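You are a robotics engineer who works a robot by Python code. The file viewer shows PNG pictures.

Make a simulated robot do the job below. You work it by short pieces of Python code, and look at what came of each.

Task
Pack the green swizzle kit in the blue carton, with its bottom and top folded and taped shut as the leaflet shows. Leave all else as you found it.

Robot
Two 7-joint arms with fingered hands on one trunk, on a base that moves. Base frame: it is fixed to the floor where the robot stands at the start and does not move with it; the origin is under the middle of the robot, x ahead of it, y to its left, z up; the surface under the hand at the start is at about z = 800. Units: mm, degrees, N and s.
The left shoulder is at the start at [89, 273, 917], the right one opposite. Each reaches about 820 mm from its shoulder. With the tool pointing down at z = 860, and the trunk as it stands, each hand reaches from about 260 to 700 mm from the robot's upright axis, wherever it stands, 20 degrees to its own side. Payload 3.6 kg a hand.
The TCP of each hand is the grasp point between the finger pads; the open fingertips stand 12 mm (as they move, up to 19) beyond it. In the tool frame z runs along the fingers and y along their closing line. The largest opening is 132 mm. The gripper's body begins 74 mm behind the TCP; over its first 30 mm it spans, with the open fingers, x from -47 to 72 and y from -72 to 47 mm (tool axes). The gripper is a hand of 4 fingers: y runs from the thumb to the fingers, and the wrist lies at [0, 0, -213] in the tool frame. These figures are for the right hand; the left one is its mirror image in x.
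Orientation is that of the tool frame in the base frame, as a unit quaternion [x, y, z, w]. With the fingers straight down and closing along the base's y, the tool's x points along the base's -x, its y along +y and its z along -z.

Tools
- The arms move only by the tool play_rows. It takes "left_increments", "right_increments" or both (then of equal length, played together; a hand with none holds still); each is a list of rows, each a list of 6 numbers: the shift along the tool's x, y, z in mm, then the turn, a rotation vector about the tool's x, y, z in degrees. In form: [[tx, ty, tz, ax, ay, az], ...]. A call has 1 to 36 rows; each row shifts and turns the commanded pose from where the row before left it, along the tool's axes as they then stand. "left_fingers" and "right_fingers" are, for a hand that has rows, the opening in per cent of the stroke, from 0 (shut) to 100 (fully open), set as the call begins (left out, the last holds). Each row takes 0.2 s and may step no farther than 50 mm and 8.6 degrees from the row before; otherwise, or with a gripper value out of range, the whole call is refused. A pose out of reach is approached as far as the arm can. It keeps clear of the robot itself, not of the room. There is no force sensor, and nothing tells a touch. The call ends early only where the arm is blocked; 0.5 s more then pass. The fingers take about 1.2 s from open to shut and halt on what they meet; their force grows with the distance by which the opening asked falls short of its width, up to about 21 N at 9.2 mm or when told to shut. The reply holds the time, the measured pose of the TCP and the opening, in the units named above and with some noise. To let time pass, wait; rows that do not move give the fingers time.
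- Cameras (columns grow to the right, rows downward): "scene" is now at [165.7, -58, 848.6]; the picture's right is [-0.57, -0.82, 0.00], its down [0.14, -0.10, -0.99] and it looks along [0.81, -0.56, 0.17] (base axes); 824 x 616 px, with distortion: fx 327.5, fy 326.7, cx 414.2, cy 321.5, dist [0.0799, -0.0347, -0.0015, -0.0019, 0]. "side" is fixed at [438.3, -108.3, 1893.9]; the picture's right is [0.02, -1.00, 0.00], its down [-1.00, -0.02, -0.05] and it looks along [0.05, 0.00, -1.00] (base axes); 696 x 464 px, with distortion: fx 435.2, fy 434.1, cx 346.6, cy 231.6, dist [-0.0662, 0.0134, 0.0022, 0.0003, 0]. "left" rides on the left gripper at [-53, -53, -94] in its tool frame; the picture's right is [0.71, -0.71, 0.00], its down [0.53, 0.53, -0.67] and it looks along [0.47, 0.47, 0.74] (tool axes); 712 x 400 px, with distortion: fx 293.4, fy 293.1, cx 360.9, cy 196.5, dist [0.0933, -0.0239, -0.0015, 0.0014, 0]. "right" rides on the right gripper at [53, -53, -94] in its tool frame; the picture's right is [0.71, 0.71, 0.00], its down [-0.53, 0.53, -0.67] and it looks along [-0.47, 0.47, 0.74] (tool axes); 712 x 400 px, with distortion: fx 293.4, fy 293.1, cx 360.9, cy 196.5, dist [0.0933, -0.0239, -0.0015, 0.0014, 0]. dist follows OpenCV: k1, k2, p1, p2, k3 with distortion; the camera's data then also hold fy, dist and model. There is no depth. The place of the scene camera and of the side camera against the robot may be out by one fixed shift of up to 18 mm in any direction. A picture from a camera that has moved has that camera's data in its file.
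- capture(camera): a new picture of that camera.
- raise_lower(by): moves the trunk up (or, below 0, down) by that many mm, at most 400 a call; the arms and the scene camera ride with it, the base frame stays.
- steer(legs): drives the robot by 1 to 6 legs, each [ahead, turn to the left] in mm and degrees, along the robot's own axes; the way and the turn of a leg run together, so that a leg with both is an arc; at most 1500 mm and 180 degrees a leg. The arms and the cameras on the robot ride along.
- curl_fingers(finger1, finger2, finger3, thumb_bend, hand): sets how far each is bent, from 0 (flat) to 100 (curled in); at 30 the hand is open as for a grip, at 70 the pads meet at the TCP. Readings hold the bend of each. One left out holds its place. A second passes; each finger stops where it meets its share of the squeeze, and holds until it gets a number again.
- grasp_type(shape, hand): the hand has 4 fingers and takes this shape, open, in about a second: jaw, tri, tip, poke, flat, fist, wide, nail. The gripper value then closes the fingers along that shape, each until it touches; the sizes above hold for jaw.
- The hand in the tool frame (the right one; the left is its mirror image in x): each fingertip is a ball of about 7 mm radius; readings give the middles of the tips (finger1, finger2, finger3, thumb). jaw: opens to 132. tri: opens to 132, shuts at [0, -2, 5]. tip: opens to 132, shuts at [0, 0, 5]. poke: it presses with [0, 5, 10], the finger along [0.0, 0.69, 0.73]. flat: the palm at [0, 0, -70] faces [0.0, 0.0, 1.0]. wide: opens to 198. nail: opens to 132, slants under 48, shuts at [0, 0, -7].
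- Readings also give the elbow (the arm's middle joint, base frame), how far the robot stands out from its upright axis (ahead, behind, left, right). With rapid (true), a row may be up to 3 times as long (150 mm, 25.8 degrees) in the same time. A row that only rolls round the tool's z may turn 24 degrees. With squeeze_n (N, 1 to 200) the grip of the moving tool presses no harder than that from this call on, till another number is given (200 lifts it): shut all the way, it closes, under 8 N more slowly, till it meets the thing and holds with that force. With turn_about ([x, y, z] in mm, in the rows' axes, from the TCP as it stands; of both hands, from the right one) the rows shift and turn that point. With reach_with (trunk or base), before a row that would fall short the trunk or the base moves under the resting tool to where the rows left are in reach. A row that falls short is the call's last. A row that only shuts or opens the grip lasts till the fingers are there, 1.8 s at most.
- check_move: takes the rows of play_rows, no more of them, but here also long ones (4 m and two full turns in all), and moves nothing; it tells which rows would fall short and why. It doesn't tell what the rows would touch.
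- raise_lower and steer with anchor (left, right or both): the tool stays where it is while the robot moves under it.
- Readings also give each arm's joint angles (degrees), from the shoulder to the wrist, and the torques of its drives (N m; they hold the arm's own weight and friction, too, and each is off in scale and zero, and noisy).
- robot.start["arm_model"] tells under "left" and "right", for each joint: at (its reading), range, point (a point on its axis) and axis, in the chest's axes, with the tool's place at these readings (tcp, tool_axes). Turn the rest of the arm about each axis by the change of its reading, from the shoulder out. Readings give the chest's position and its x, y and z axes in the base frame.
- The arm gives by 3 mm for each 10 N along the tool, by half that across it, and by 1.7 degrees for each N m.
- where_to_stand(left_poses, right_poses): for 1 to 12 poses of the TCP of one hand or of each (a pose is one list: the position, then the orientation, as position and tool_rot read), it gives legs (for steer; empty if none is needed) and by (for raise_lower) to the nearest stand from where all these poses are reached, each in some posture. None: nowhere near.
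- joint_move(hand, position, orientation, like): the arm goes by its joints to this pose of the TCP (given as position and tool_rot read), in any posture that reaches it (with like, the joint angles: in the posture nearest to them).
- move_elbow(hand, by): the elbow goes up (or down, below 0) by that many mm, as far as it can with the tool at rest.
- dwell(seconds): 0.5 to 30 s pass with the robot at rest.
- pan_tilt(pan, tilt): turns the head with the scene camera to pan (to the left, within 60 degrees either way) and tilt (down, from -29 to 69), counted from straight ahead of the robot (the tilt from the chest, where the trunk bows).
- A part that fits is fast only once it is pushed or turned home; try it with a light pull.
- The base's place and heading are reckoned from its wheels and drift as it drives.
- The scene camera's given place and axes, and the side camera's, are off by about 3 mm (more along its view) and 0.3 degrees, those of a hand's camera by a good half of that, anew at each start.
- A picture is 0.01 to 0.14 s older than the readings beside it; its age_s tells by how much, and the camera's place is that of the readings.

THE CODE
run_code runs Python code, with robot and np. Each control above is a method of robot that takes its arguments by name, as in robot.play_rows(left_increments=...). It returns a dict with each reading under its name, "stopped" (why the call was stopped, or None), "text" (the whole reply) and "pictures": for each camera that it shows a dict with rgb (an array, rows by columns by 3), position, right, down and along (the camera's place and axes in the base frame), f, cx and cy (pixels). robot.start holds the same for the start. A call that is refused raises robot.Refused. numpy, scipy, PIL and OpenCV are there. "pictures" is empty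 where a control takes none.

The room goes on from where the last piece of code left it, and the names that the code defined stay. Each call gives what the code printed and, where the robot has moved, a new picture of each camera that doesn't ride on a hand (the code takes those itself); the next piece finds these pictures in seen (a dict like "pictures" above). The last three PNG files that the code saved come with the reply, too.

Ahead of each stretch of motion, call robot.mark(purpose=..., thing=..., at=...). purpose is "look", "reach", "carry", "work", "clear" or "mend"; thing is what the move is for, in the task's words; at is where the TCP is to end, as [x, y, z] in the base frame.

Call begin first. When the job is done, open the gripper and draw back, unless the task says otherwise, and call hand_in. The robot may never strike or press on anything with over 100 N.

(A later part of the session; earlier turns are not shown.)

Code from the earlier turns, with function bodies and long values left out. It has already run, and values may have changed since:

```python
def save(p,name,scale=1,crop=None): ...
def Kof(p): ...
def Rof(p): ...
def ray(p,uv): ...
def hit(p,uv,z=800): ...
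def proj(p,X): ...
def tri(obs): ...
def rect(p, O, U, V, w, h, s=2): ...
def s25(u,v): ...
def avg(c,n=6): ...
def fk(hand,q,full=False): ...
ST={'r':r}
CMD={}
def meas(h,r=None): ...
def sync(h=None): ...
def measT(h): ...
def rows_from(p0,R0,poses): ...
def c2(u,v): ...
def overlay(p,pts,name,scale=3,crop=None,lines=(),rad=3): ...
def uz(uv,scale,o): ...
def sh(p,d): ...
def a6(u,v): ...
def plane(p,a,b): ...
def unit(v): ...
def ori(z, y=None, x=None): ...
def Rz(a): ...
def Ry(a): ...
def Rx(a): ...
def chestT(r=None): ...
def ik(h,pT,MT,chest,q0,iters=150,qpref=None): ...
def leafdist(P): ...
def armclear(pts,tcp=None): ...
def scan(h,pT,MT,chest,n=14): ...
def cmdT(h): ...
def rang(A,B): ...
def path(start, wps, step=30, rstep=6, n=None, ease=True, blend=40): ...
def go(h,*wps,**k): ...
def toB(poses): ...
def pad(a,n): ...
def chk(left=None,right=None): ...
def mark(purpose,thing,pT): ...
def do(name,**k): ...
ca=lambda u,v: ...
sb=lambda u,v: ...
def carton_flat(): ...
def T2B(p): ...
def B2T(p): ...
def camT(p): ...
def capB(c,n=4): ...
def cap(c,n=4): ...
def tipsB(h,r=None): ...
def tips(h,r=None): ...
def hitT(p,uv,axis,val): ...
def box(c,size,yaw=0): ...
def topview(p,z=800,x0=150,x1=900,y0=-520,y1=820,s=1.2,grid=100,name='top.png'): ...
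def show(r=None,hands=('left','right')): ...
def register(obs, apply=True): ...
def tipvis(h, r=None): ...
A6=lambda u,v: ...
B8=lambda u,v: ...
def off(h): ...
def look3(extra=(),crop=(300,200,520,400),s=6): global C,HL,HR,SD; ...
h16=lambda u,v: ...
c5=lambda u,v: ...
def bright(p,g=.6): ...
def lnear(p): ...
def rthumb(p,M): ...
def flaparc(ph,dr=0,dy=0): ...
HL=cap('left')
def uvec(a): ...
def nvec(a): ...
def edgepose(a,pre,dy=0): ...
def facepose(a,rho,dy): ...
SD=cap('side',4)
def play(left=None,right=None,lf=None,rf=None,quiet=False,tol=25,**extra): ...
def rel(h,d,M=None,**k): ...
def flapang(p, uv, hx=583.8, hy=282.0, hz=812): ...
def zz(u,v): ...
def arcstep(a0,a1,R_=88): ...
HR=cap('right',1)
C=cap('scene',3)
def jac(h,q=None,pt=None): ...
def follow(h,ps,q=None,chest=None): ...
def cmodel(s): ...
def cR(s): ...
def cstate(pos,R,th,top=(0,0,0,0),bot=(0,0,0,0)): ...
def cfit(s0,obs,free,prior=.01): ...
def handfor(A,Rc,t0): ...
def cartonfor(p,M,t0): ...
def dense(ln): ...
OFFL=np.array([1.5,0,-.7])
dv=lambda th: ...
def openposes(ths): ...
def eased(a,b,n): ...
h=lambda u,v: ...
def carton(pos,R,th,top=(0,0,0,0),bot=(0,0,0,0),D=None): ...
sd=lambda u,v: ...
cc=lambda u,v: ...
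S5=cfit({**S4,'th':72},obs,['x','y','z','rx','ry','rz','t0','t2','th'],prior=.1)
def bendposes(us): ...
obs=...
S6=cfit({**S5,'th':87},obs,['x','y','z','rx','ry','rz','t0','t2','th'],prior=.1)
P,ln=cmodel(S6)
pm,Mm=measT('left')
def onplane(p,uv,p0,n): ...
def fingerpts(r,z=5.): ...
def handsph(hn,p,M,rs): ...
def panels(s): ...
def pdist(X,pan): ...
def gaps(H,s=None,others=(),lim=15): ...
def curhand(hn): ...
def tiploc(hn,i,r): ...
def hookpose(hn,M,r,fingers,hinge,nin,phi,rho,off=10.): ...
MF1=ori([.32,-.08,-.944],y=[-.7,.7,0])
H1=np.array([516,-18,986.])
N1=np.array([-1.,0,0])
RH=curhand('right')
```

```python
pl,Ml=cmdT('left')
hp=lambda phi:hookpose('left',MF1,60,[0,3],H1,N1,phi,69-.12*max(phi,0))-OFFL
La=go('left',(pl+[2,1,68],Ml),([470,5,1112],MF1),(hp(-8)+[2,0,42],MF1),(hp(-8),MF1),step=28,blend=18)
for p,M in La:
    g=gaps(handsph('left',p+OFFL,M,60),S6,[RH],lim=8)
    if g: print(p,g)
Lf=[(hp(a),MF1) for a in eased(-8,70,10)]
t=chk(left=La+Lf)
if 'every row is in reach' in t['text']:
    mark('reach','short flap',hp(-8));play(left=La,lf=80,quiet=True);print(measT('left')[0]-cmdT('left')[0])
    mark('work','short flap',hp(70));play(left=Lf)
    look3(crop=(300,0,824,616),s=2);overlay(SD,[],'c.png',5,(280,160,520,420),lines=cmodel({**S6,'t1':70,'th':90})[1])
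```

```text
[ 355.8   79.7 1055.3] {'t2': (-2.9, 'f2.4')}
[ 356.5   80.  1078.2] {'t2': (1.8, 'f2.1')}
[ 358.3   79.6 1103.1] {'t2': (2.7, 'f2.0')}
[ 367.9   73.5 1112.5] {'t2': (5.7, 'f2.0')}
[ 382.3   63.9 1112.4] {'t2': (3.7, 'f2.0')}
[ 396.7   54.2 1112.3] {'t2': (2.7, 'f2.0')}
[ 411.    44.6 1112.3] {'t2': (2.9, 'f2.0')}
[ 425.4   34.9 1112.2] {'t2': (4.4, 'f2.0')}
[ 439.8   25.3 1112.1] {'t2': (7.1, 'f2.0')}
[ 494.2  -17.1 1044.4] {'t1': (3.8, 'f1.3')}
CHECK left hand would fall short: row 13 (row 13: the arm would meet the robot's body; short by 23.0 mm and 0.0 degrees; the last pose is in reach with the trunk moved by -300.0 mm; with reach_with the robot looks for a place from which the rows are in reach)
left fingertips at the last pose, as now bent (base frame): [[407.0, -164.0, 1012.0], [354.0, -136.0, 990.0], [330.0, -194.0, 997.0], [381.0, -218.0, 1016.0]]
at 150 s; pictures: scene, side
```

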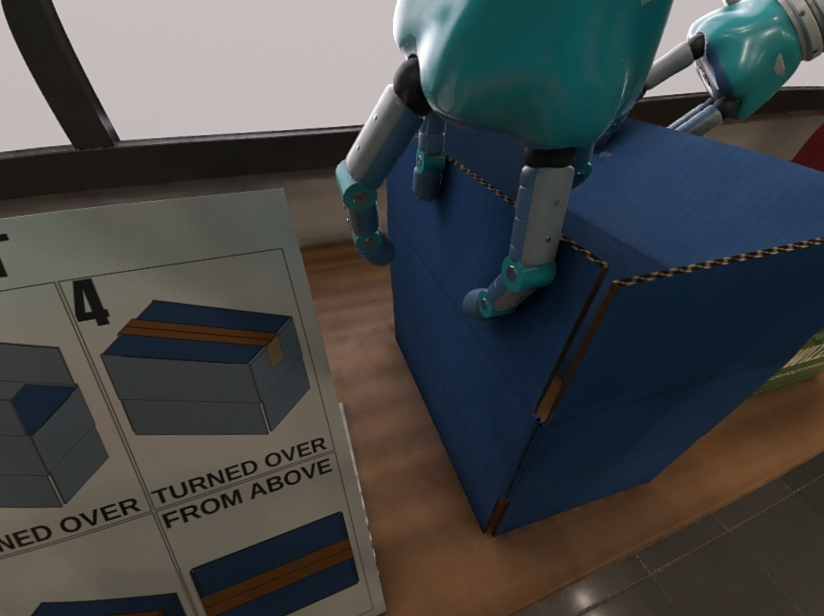

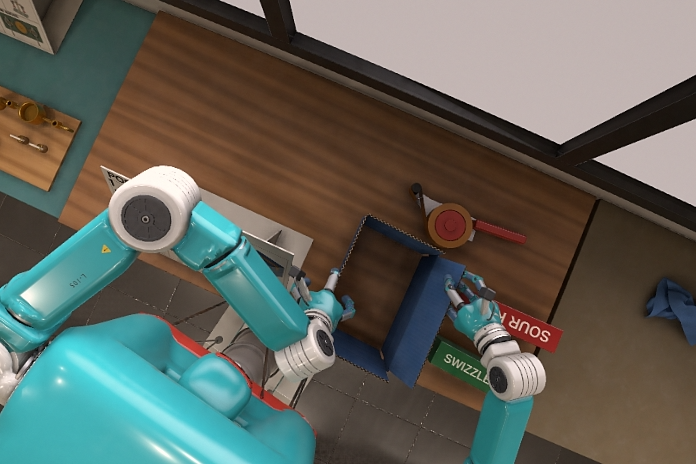

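```python
def chq(left=None,right=None):
    kw={};n=max(len(left or []),len(right or []))
    for h_,ps in (('left',left),('right',right)):
        if ps:
            ps=pad(ps,n)
            if n>36: ps=[ps[i] for i in np.linspace(0,n-1,36).round().astype(int)]
            kw[h_+'_increments']=rows_from(*CMD[h_],toB(ps))
    return robot.check_move(**kw)['text'].split('\n')[0][:170]
for z in ([.32,-.08,-.94],[.3,-.2,-.93],[.25,-.3,-.92],[.2,-.4,-.9],[.1,-.3,-.95],[.1,-.45,-.88]):
    M=ori(z,y=[-.7,.7,0])
    for nm,wps in (('far',[[470,5,1112],[497,-17,1085],[495,-17,1044],[420,-17,1005],[427,-17,950]]),('near',[[300,5,1112],[280,-17,1085],[282,-17,1050],[355,-17,1005],[345,-17,950]])):
        ps=go('left',(pl+[2,1,68],Ml),*[(w,M) for w in wps],step=30,blend=10)
        print(z,nm,(np.array(wps[2])-213*M[:,2]).round(0),len(ps),chq(left=ps))
```

```text
[0.32, -0.08, -0.94] far [ 427.    0. 1245.] 19 left hand would fall short: row 13, 17, 18, 19 (row 13: the arm would meet the robot's body; short by 18.0 mm and 0.0 degrees; the last pose is in reach with the trunk mo
[0.32, -0.08, -0.94] near [ 214.    0. 1251.] 19 left hand would fall short: row 9, 10, 11, 12, 13 (row 9: the arm would meet the robot's body; short by 6.0 mm and 3.0 degrees; the last pose is in reach with the trunk m
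[0.3, -0.2, -0.93] far [ 431.   26. 1243.] 19 every row is in reach
[0.3, -0.2, -0.93] near [ 218.   26. 1249.] 19 left hand would fall short: row 12, 13 (row 12: the arm would meet the robot's body; short by 28.0 mm and 0.0 degrees; another posture of the arm reaches the last pose; w
[0.25, -0.3, -0.92] far [ 442.   47. 1240.] 19 every row is in reach
[0.25, -0.3, -0.92] near [ 229.   47. 1246.] 19 every row is in reach
[0.2, -0.4, -0.9] far [ 453.   68. 1235.] 20 every row is in reach
[0.2, -0.4, -0.9] near [ 240.   68. 1241.] 19 every row is in reach
[0.1, -0.3, -0.95] far [ 474.   47. 1246.] 20 every row is in reach
[0.1, -0.3, -0.95] near [ 261.   47. 1252.] 19 every row is in reach
[0.1, -0.45, -0.88] far [ 474.   79. 1233.] 20 every row is in reach
[0.1, -0.45, -0.88] near [ 261.   79. 1239.] 20 every row is in reach
at 150 s; pictures: scene, side
```

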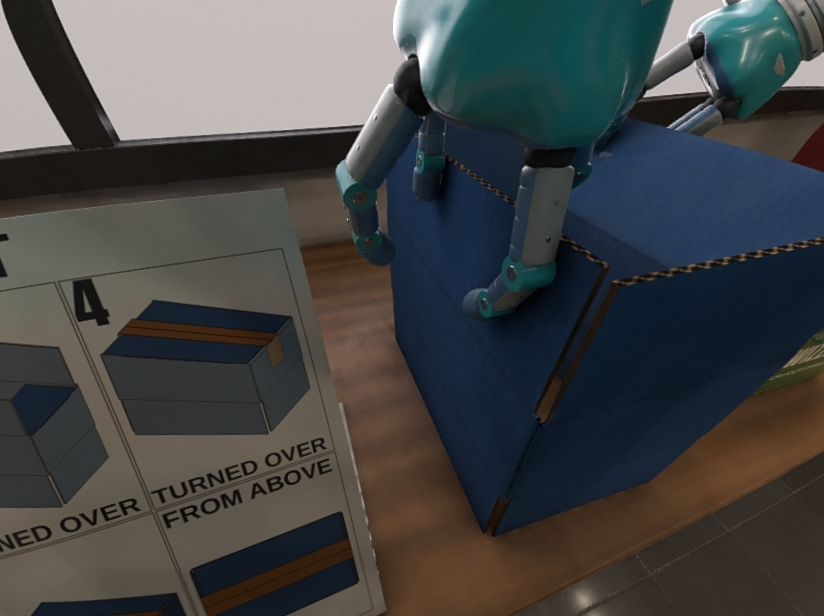

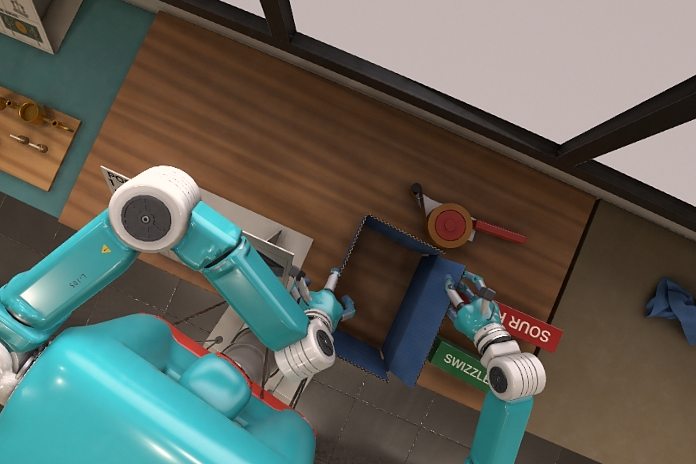

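```python
MF1=ori([.18,-.27,-.946],x=[-1,0,0]);rF=53;print(MF1.T.round(2),[ (MF1@tiploc('left',i,rF)).round(0) for i in range(4)])
H1=np.array([516,-22,986.])
for phi in [-8,0,20,45,70,90,110,135]:
    p=hookpose('left',MF1,rF,[0],H1,N1,phi,69-.12*max(phi,0));print(phi,p,gaps(handsph('left',p,MF1,rF),{**S6,'t1':max(phi,0),'th':89},[RH]))
hp=lambda phi:hookpose('left',MF1,rF,[0],H1,N1,phi,69-.12*max(phi,0))-OFFL
La=go('left',(pl+[2,3,75],Ml),([455,0,1112],MF1),(hp(-8)+[0,0,42],MF1),(hp(-8),MF1),step=30,rstep=7.5,blend=15)
for p,M in La:
    g=gaps(handsph('left',p+OFFL,M,rF),S6,[RH],lim=8)
    if g: print(p,g)
Lf=[(hp(a),MF1) for a in eased(-8,70,10)]
print(len(La),chq(left=La+Lf+[(hp(a),MF1) for a in (90,110,135)]))
```

```text
[[-1.  -0.1 -0.2]
 [ 0.   1.  -0.3]
 [ 0.2 -0.3 -0.9]] [array([53.,  1.,  4.]), array([  1.,  50., -19.]), array([-51.,  -4., -14.]), array([  1., -52.,  10.])]
-8 [ 482.5  -23.3 1048.5] {'t1': (10.8, 'f1.0'), 't2': (10.7, 'f2.4')}
0 [ 473.   -23.3 1050.6] {'t1': (1.3, 'f1.0'), 't2': (10.8, 'f2.4')}
20 [ 449.6  -23.3 1047.6] {'t1': (1.2, 'f1.0'), 't2': (11.0, 'f2.4')}
45 [ 425.1  -23.3 1033.6] {'t1': (0.8, 'f1.0'), 't2': (11.3, 'f2.4')}
70 [ 409.4  -23.3 1011.7] {'t1': (0.3, 'f1.0'), 't2': (11.6, 'f2.4')}
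90 [404.8 -23.3 991.6] {'t1': (-0.2, 'f1.0'), 't2': (11.8, 'f2.4')}
110 [407.1 -23.3 971.9] {'W0': (13.2, 'f4.1'), 't0': (13.2, 'f4.1'), 't1': (-0.6, 'f1.0'), 'W2': (12.7, 'f2.4'), 't2': (12.0, 'f2.4')}
135 [418.6 -23.3 951.3] {'W0': (11.7, 'f4.2'), 't0': (13.8, 'f4.2'), 't1': (-1.0, 'f1.0'), 'W2': (12.0, 'f2.4')}
[ 355.8   80.  1056. ] {'t2': (-2.6, 'f2.4')}
[ 356.5   80.9 1080.6] {'t2': (2.7, 'f2.1')}
[ 357.4   81.9 1108.7] {'t2': (7.8, 'f2.0')}
[ 427.5   23.2 1114.1] {'t2': (7.7, 'f2.0')}
19 every row is in reach
at 150 s; pictures: scene, side
```

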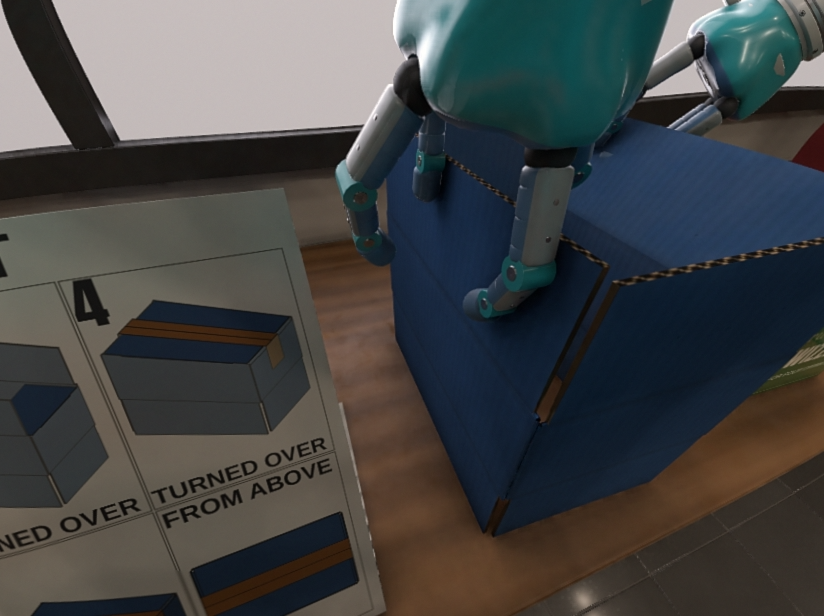

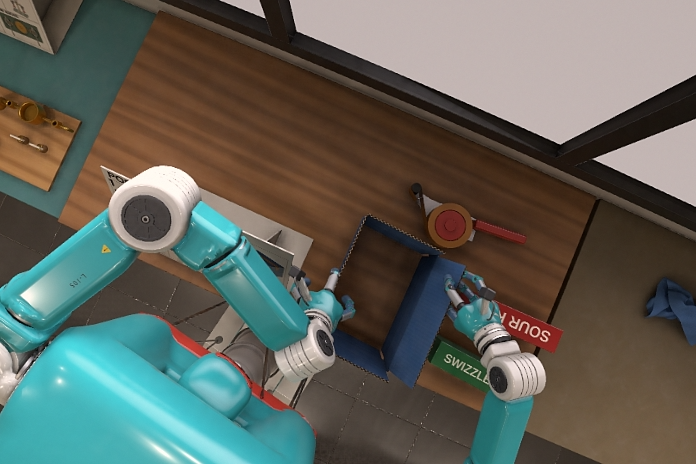

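```python
La=go('left',(pl+[0,5,10],Ml),(pl+[2,4,75],Ml),([455,0,1114],MF1),(hp(-8)+[0,0,42],MF1),(hp(-8),MF1),step=30,rstep=7.5,blend=12)
mark('reach','short flap',hp(-8));play(left=La,lf=71,quiet=True);print(measT('left')[0]-cmdT('left')[0],ST['r']['left_fingertips'])
mark('work','short flap',hp(70));play(left=Lf)
look3(crop=(300,0,824,616),s=2);overlay(SD,[],'a.png',5,(280,160,520,420),lines=cmodel({**S6,'t1':70,'th':90})[1])
```

```text
[ 1.6  0.4 -0.5] [[-53.5, 0.0, 4.6], [0.2, 53.5, 6.5], [52.9, -0.7, 4.8], [-0.1, -53.9, 5.0]]
t 156.3 stopped None []
left T [ 411.8  -22.8 1015. ] x [-0.98, -0.05, -0.18] y [-0.0, 0.96, -0.27] z [0.19, -0.27, -0.94] w 94.9 jaw [39.0, 42.0, 42.0, 41.0]
   err [3.9 0.5 2.6] [ 0.2 -0.6  0.3] q [96.3, 3.3, -88.7, 77.9, -100.8, 61.6, 19.5] elb [ 397.8  311.1 1293.1] leaf 163 tq [9.29, 0.44, 3.81, 1.47, 1.23, -0.25, 0.02]
chest [  43.5  203.  1271.6] heading -9.9
at 156 s; pictures: scene, side, b.png, c.png, a.png
```

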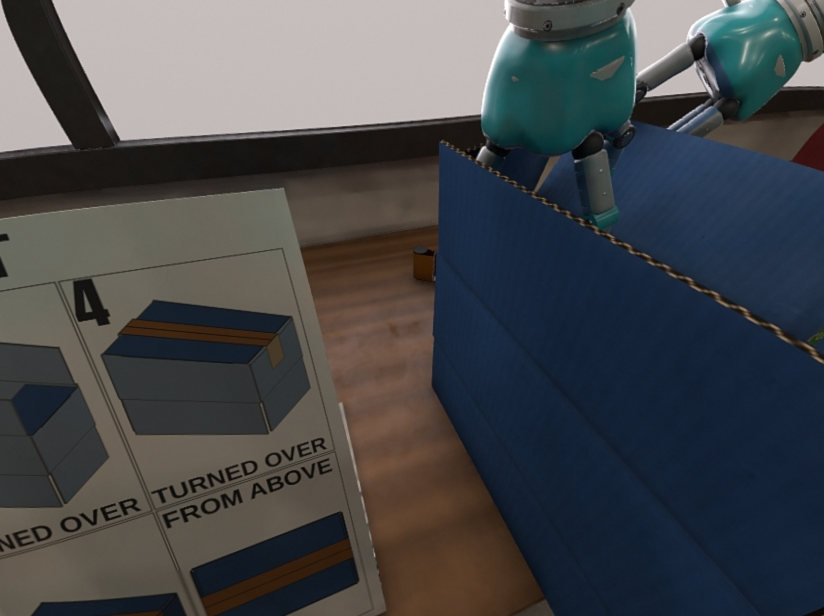

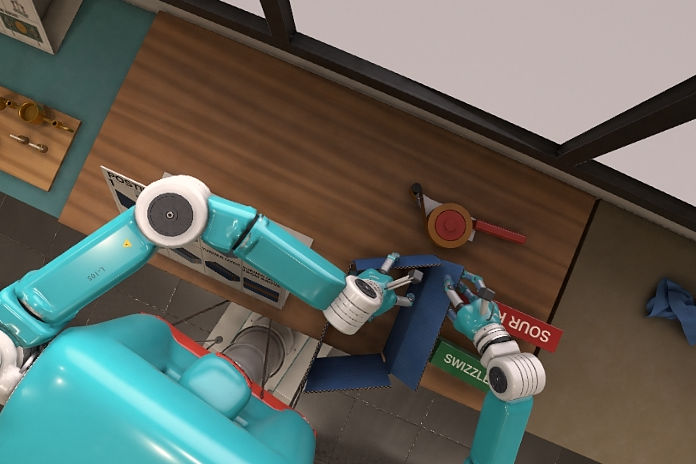

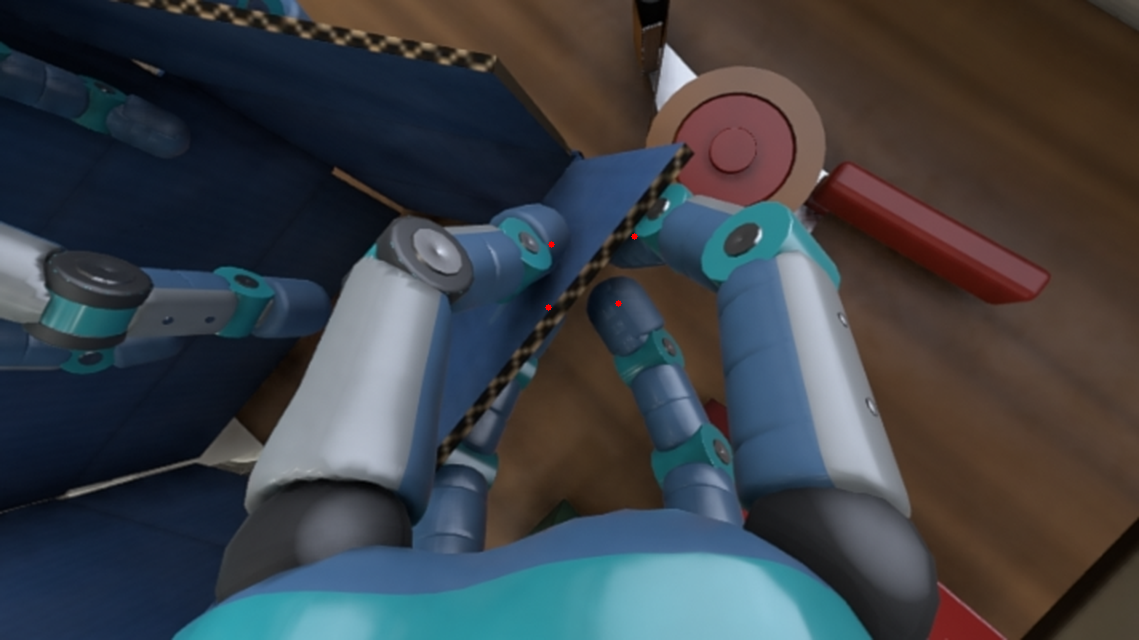

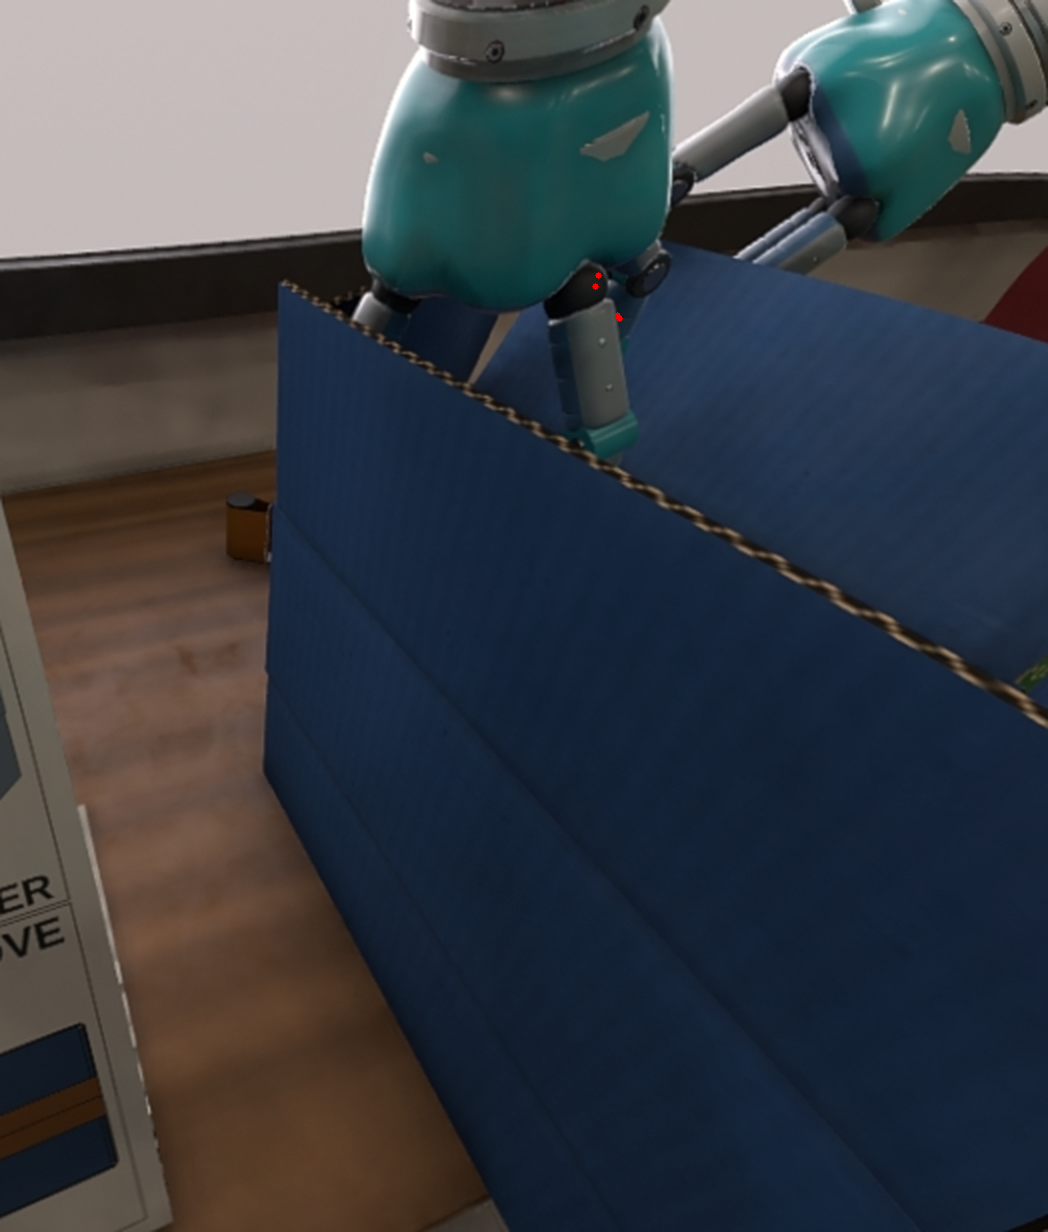

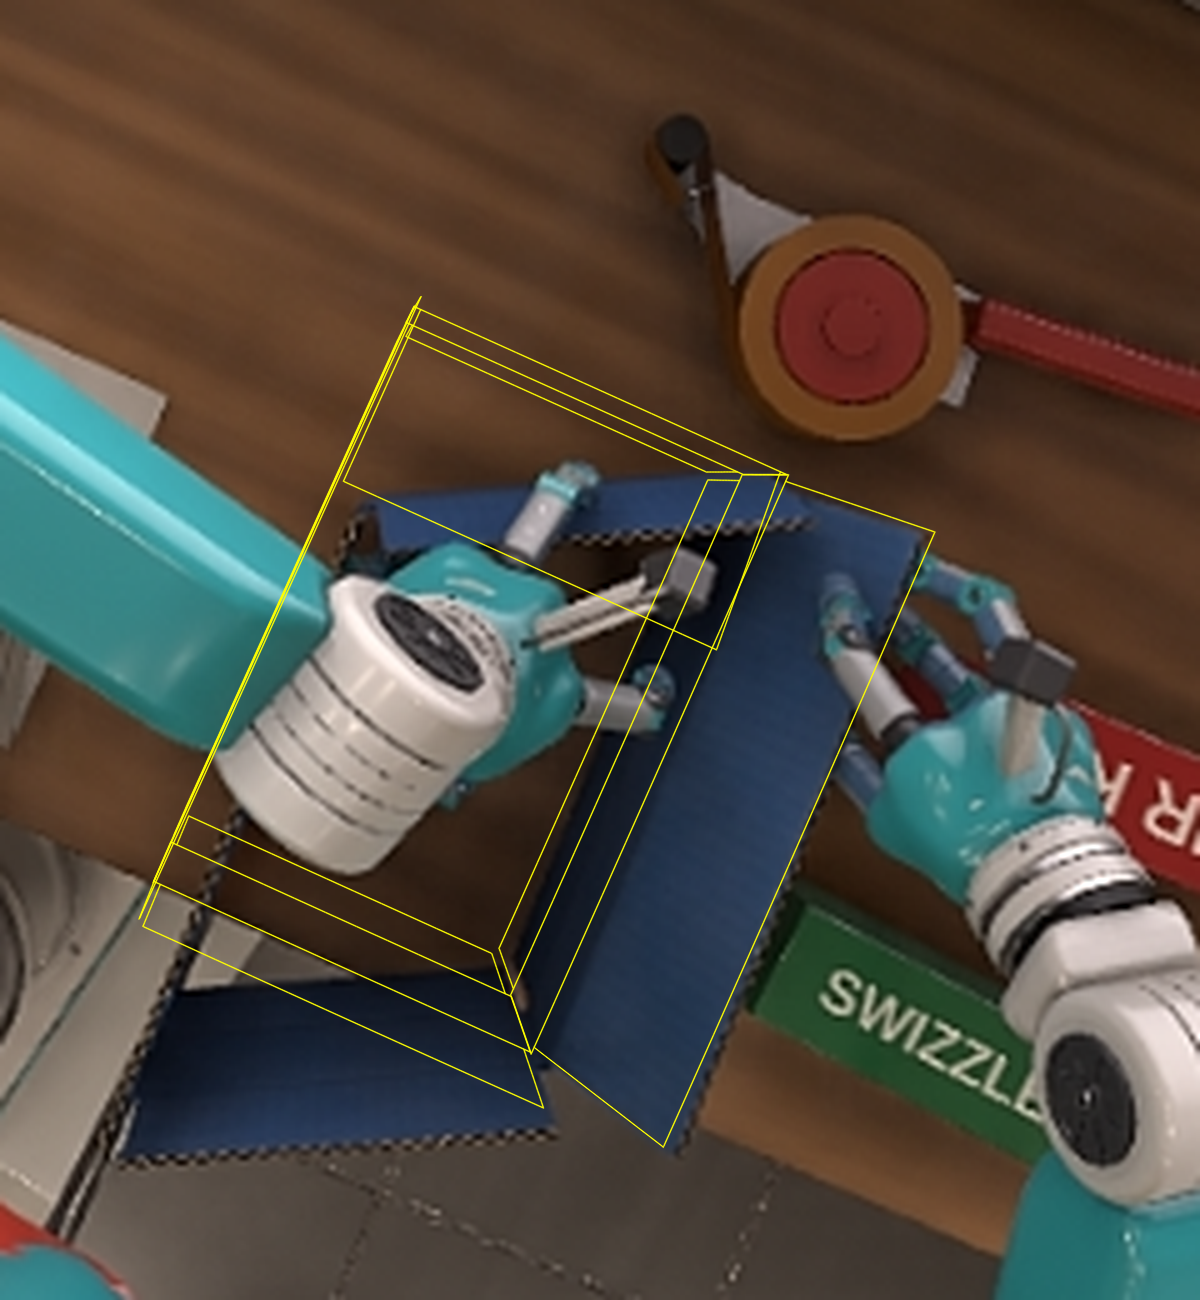

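```python
J=jac('left',pt=tips('left')[0]);print(tips('left'))
Lb=[(hp(a)+[0,0,4*np.sin(np.pi*min(1,max(0,(70-a))/78))],MF1) for a in eased(70,-8,8)]
mark('mend','short flap',hp(-8));play(left=Lb);show(hands=['right']);print(ST['r']['right_fingertips'])
look3(crop=(300,0,824,616),s=2);overlay(SD,[],'a.png',5,(280,160,520,420),lines=cmodel(S6)[1])
```

```text
[[ 470.5  -21.3 1020.8]
 [ 412.7   26.5  995. ]
 [ 360.8  -27.6 1000.9]
 [ 413.   -76.  1024.9]]
t 158.3 stopped None []
left T [ 482.4  -23.1 1047.8] x [-0.98, -0.05, -0.17] y [0.0, 0.96, -0.27] z [0.17, -0.27, -0.95] w 92.2 jaw [42.0, 41.0, 42.0, 42.0]
   err [ 1.5  0.1 -1.4] [ 0.1  0.3 -0.1] q [96.5, 4.5, -84.5, 64.6, -93.2, 63.7, 2.2] elb [ 400.7  315.6 1299.6] leaf 187 tq [13.23, 4.45, 4.48, -1.09, -0.18, -0.23, 0.07]
chest [  43.6  202.8 1271.6] heading -9.9
t 158.3 stopped None []
right T [ 473.8 -141.7 1040.3] x [0.87, -0.26, 0.41] y [0.04, -0.8, -0.59] z [0.48, 0.54, -0.69] w 2.9 fingers [65.0, 66.0, 66.0, 68.0]
   err [ 1.8 -2.2 -1.7] [-0.1 -0.  -0.2] q [21.4, 48.1, -9.6, 108.2, 77.7, -72.6, 117.2] elb [ 106.4 -319.8 1090.8] leaf 347 tq [9.37, 8.07, 4.92, 3.29, 0.3, 0.66, 0.01]
chest [  43.6  202.8 1271.6] heading -9.9
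[[12.6, 0.3, 7.3], [-0.2, 13.8, 5.4], [-12.0, -1.0, 6.7], [0.2, -12.4, 6.1]]
at 158 s; pictures: scene, side, b.png, c.png, a.png
```

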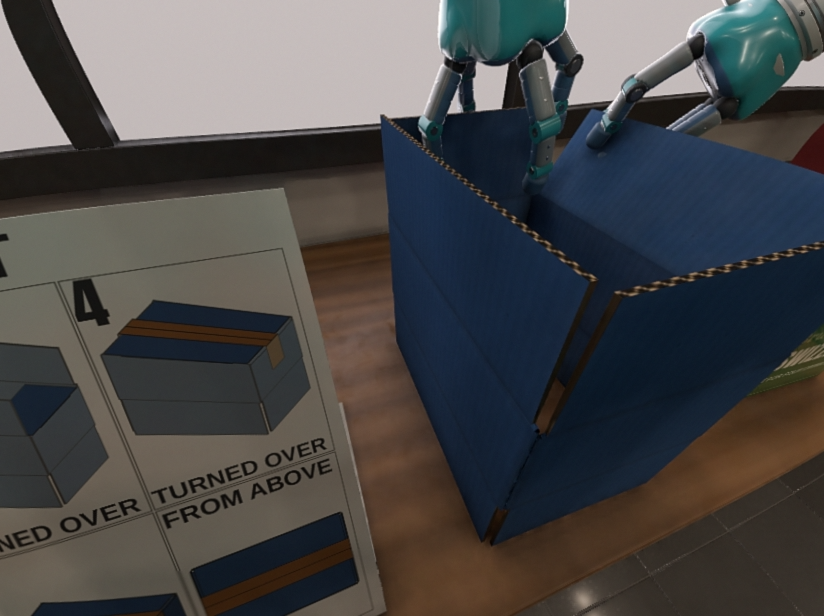

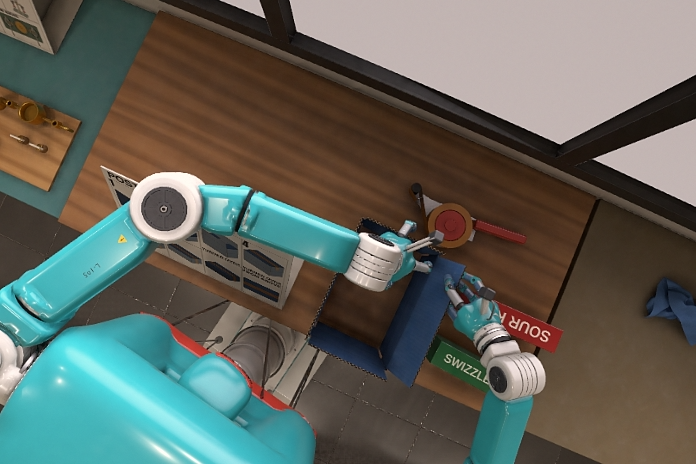

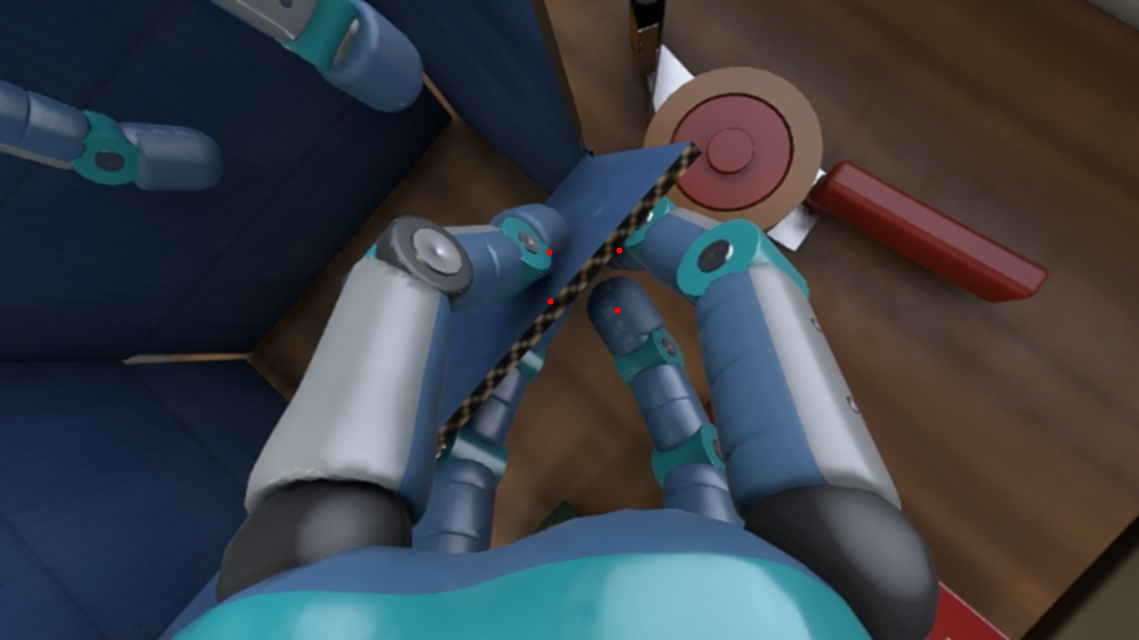

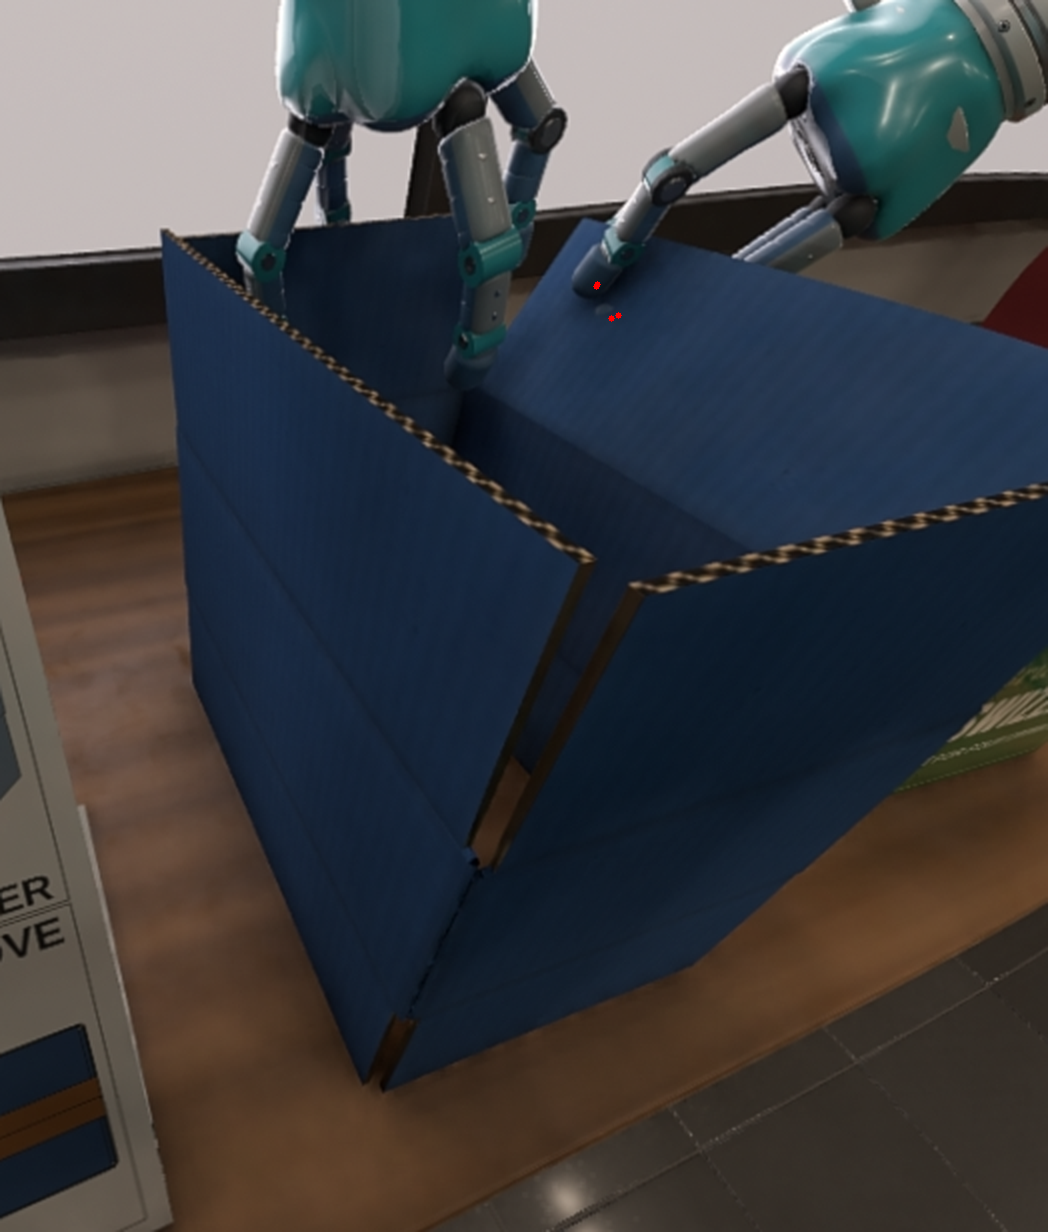

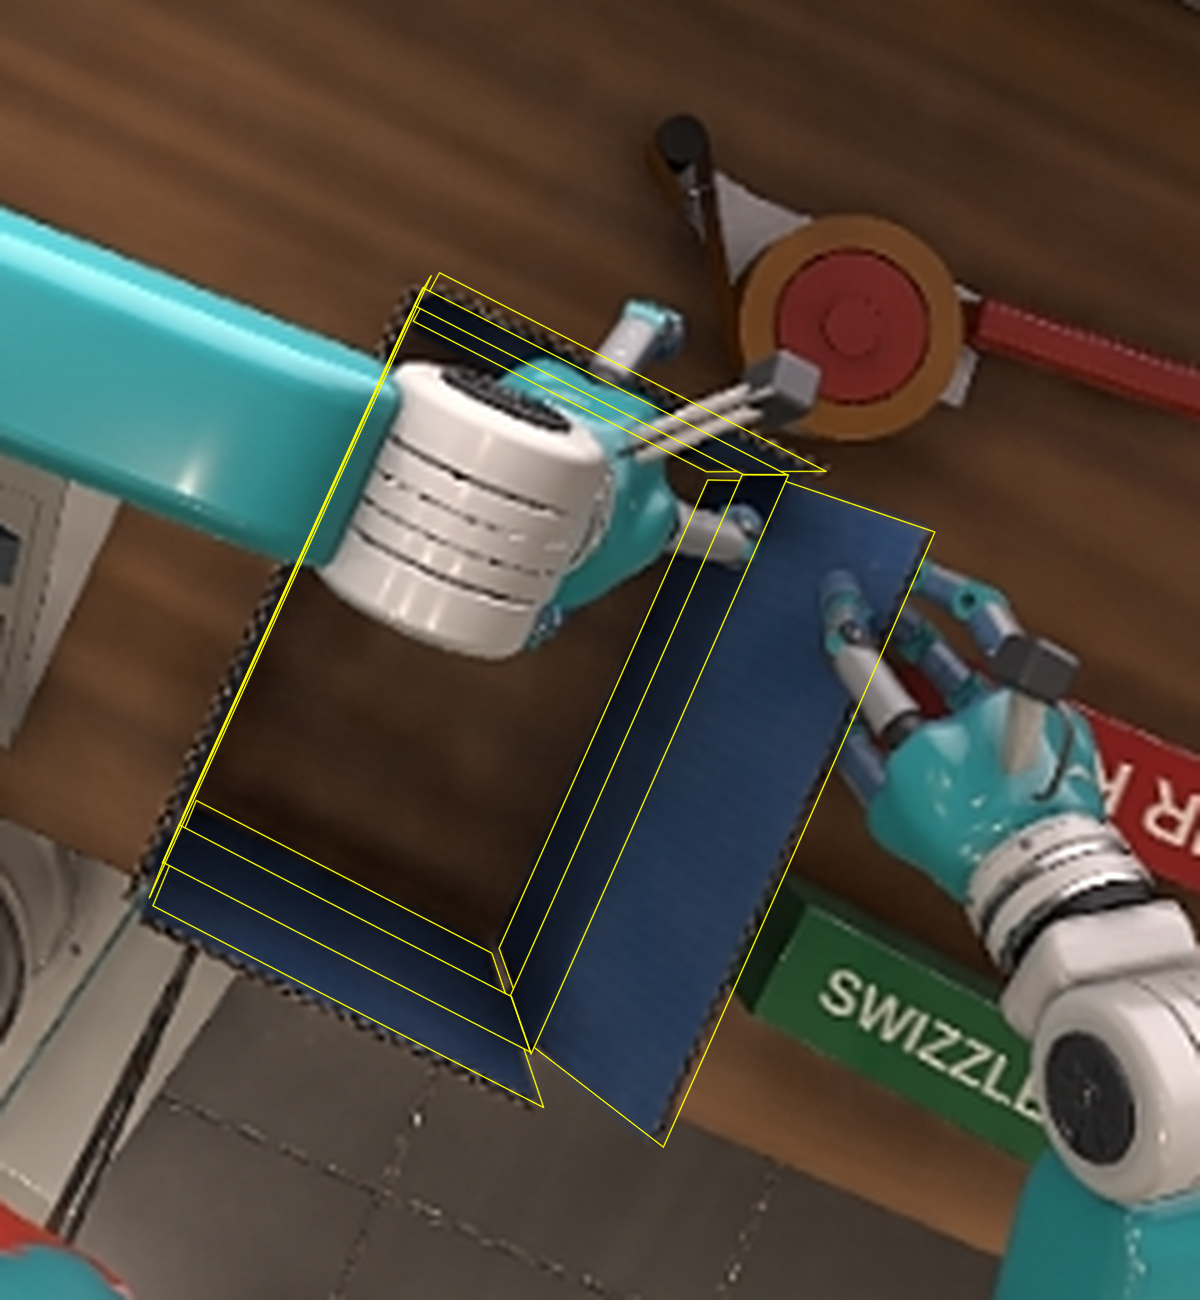

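```python
pm,Mm=measT('right')
for nm,uv,ax,o_ in [('f1 PIP',h(712,256),1,-10),('f2 PIP',h(712,447),0,10),('f2 DIP',h(668,350),0,8),('th PIP',h(431,245),0,10),('th DIP',h(529,241),0,8)]:
    X=onplane(HR,uv,pm+Mm[:,ax]*o_,Mm[:,ax]);print(nm,(Mm.T@(X-pm)).round(1))
for r_ in (7,13.8,41.5,53,73): print(r_,[q.round(0).tolist() for q,_ in fingerpts(r_)[0:5:2]])
obs=[(C,'Dt',cc(475,860)),(C,'Db',cc(403,1019)),(C,'b2b',cc(365,1082)),(C,'b3a',cc(384,1090)),(C,'b2a',cc(194,682)),(C,'t2b',cc(591,561)),(C,'t3a',cc(637,587)),(C,'b3b',cc(693,964)),(C,'t2a',cc(165,231)),
(SD,'t1a',sd(824,468)),(SD,'t1b',sd(426,290)),(SD,'t2a',sd(413,290)),(SD,'t0b',sd(930,532)),(SD,'t0a',sd(656,1138)),(SD,'t3b',sd(528,1108)),(SD,'t3a',sd(141,920)),(SD,'t2b',sd(129,897)),(HR,'b2a',h(452,117)),(HR,'b2b',h(251,353)),(HR,'Bt',h(590,151)),(HR,'Db',h(125,361))]
S7=cfit({**S6,'th':89},obs,['x','y','z','rx','ry','rz','t0','t2','t1','t3','th'],prior=.1)
P,ln=cmodel(S7)
for k in ['At','Bt','Ct','Dt','t2a','t2b','t1a','t1b','t3a','t3b','t0a','t0b']: print(k,P[k])
overlay(HL,tips('left'),'a.png',1.8,lines=ln)
```

```text
f1 PIP [ 37.8 -10.  -31.4]
f2 PIP [ 10.   29.2 -35.3]
f2 DIP [ 8.  22.5 -9.5]
th PIP [ 10.  -42.6 -33.5]
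th DIP [  8.  -24.1 -10. ]
7 [[7.0, 5.0], [21.0, -8.0], [34.0, -35.0]]
13.8 [[14.0, 5.0], [27.0, -8.0], [41.0, -35.0]]
41.5 [[42.0, 5.0], [52.0, -11.0], [57.0, -41.0]]
53 [[53.0, 5.0], [62.0, -12.0], [59.0, -42.0]]
73 [[73.0, 5.0], [79.0, -13.0], [62.0, -43.0]]
{'x': 254.3, 'y': -95.2, 'z': 988.4, 'rx': 0.2, 'ry': 0.1, 'rz': -0.5, 't0': -33.4, 't2': -2.6, 't1': 1.6, 't3': -0.9, 'th': 89.9}
res [('Dt', [2.8, -1.0]), ('Db', [0.8, -0.6]), ('b2b', [0.2, 2.1]), ('b3a', [-3.6, -0.9]), ('b2a', [0.6, 0.1]), ('t2b', [-0.1, -0.6]), ('t3a', [-0.4, 2.3]), ('b3b', [-3.1, -0.5]), ('t2a', [0.7, -0.8]), ('t1a', [-0.8, 0.3]), ('t1b', [0.1, -0.7]), ('t2a', [-0.6, -2.1]), ('t0b', [0.4, -1.2]), ('t0a', [0.0, -0.0]), ('t3b', [1.2, -1.5]), ('t3a', [-1.1, -1.0]), ('t2b', [-1.3, 0.4]), ('b2a', [-0.2, 0.4]), ('b2b', [-3.5, 1.3]), ('Bt', [-2.6, 1.3]), ('Db', [0.6, 0.6])]
axes [[1.0, -0.016, -0.001], [0.016, 1.0, 0.006], [0.001, -0.006, 1.0]]
At [254.3 -95.2 988.4]
Bt [514.7 -99.4 988.1]
Ct [517.9  70.4 989.2]
Dt [257.5  74.6 989.4]
t2a [ 515.1   73.8 1074.2]
t2b [ 260.7   77.9 1074.5]
t1a [ 512.5  -96.9 1068.4]
t1b [ 515.6   66.9 1069.4]
t3a [ 256.2   71.2 1069.7]
t3b [ 253.1  -92.6 1068.7]
t0a [ 256.6 -142.5 1059.1]
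t0b [ 511.  -146.7 1058.8]
at 158 s; pictures: a.png
```

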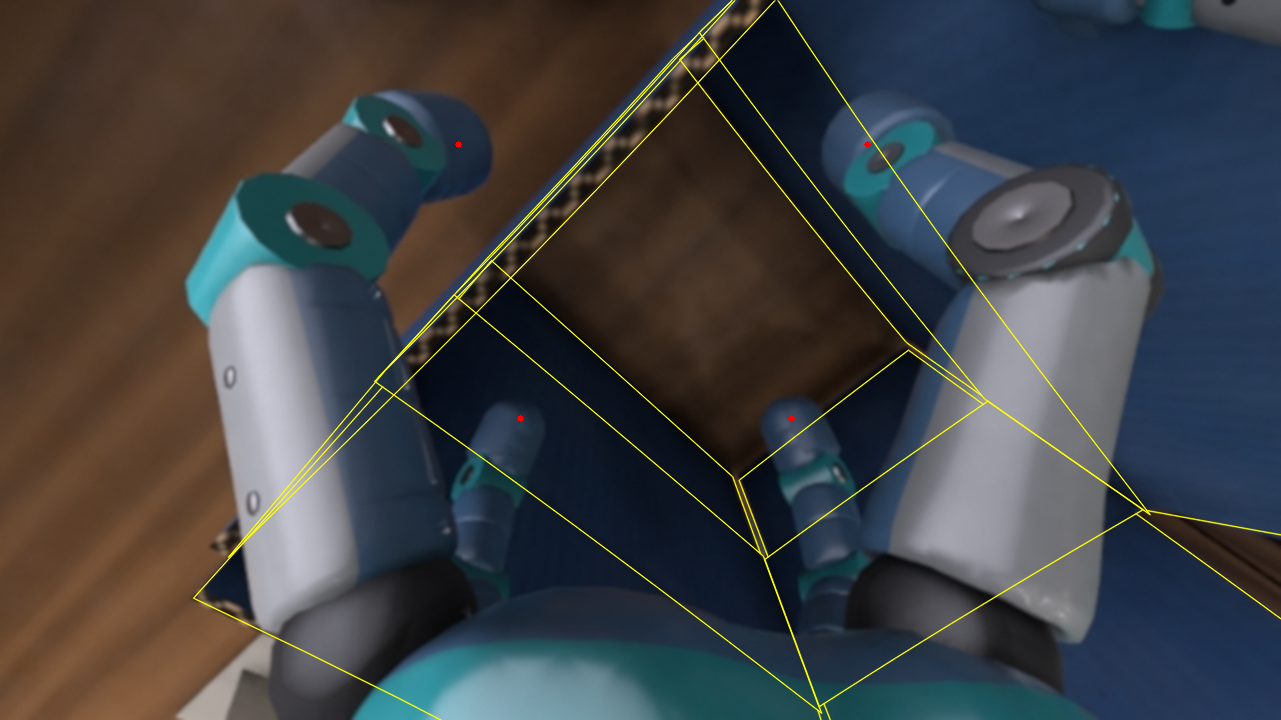

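```python
pl,Ml=cmdT('left')
ME1=ori([.44,-.25,-.86],x=[-1,0,0]);H1=np.array([516,-15,985.6])
def edgepose(M,loc,hinge,nin,phi,press=3.5,R_=83.):
    a=np.radians(phi);u=np.array([0,0,1.])*np.cos(a)+nin*np.sin(a)
    return np.array(hinge)+R_*u-M@np.array(loc,float)-[0,0,press]
ep=lambda phi,press=3.5:edgepose(ME1,[26.5,0,-4.5],H1,N1,phi,press)-OFFL
for phi in (0,20,45,60,70,80):
    print(phi,ep(phi),gaps(handsph('left',ep(phi,0)+OFFL,ME1,7.5),{**S7,'t1':phi},[curhand('right')]))
La=go('left',(pl+[3,0,45],Ml),(ep(0)+[4,0,24],ME1),(ep(0)+[3,0,7],ME1),step=22,rstep=6,blend=8)
for i,(p,M) in enumerate(La):
    g=gaps(handsph('left',p+OFFL,M,max(7.5,53-11*(i+1))),S7,[RH],lim=8)
    if g: print(i,p,g)
Lf=[(ep(a,pr_),ME1) for a,pr_ in zip([2,7,14,22,30,38,44,47],[1,3,3.5,3.5,3.5,3.5,3.5,3.5])]
print(len(La),chq(left=La+Lf))
```

```text
0 [ 540.3  -12.9 1073.1] {'t1': (-4.3, 'f3.2')}
20 [ 511.9  -12.9 1068.1] {'t1': (-4.2, 'f3.2')}
45 [ 481.6  -12.9 1048.8] {'t1': (-4.1, 'f3.2')}
60 [ 468.4  -12.9 1031.6] {'t1': (-4.0, 'f3.2')}
70 [ 462.3  -12.9 1018.5] {'t1': (-4.1, 'f3.2')}
80 [ 458.5  -12.9 1004.6] {'t1': (-6.6, 'f3.0')}
0 [ 481.5  -23.3 1056.8] {'t1': (1.0, 'f1.0')}
1 [ 482.5  -23.3 1072.9] {'t1': (-5.7, 'f1.0')}
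7 [ 543.3  -12.9 1080.1] {'t1': (1.8, 'f3.2')}
8 every row is in reach
at 158 s; pictures: scene, side
```

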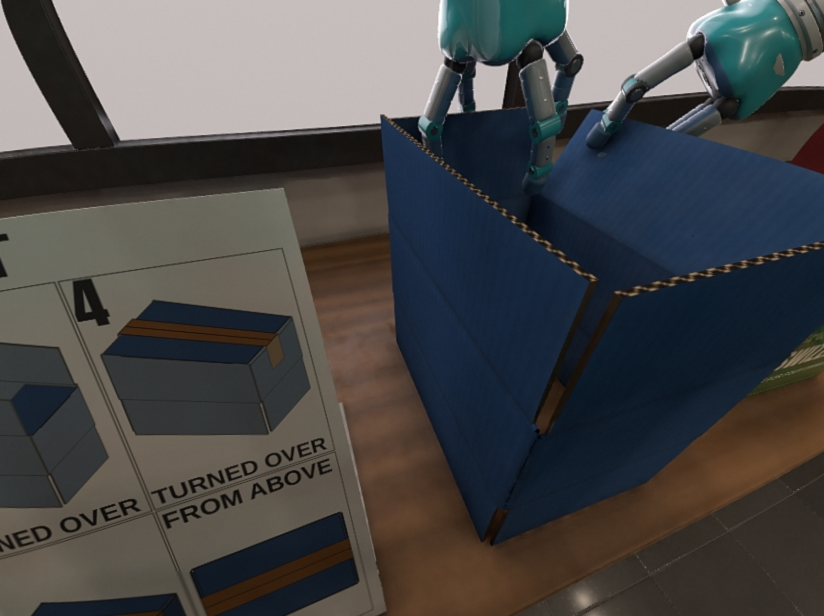

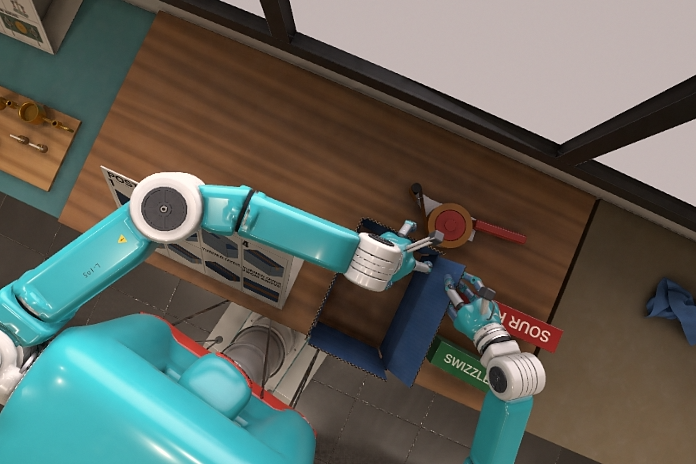

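```python
La=go('left',(pl+[3,0,48],Ml),(ep(0)+[4,0,26],ME1),(ep(0)+[3,0,8],ME1),n=10,blend=8)
Lf=[(ep(a,pr_),ME1) for a,pr_ in zip([2,7,14,22,30,38,44,47],[-1,1.5,2,2,2,2,2,2])]
mark('reach','short flap',ep(0));play(left=La[:2],quiet=True);play(left=La[2:],lf=0,quiet=True);print(measT('left')[0]-cmdT('left')[0],ST['r']['left_fingertips'])
HL0=cap('left');C0=cap('scene')
mark('work','short flap',ep(47));play(left=Lf)
look3(crop=(300,0,824,616),s=2);overlay(SD,[],'a.png',5,(280,160,520,420),lines=cmodel({**S7,'t1':47})[1])
```

```text
[ 0.8  0.1 -1.6] [[-27.2, -0.2, 6.3], [-0.4, 28.0, 4.1], [35.3, 0.0, 4.3], [-0.3, -50.3, 5.3]]
t 164.0 stopped None []
left T [ 477.2  -14.9 1052.6] x [-0.9, -0.12, -0.41] y [0.0, 0.96, -0.29] z [0.43, -0.26, -0.86] w 24.1 jaw [77.0, 71.0, 61.0, 58.0]
   err [-2.4 -2.   4.4] [-0.5  0.7 -0.4] q [101.3, 6.0, -91.5, 78.4, -110.0, 63.1, 25.3] elb [ 401.5  316.9 1321.5] leaf 171 tq [8.04, 4.08, 0.23, -1.85, 0.04, 0.61, -0.01]
chest [  41.3  203.7 1272.7] heading -9.9
at 165 s; pictures: scene, side, b.png, c.png, a.png
```

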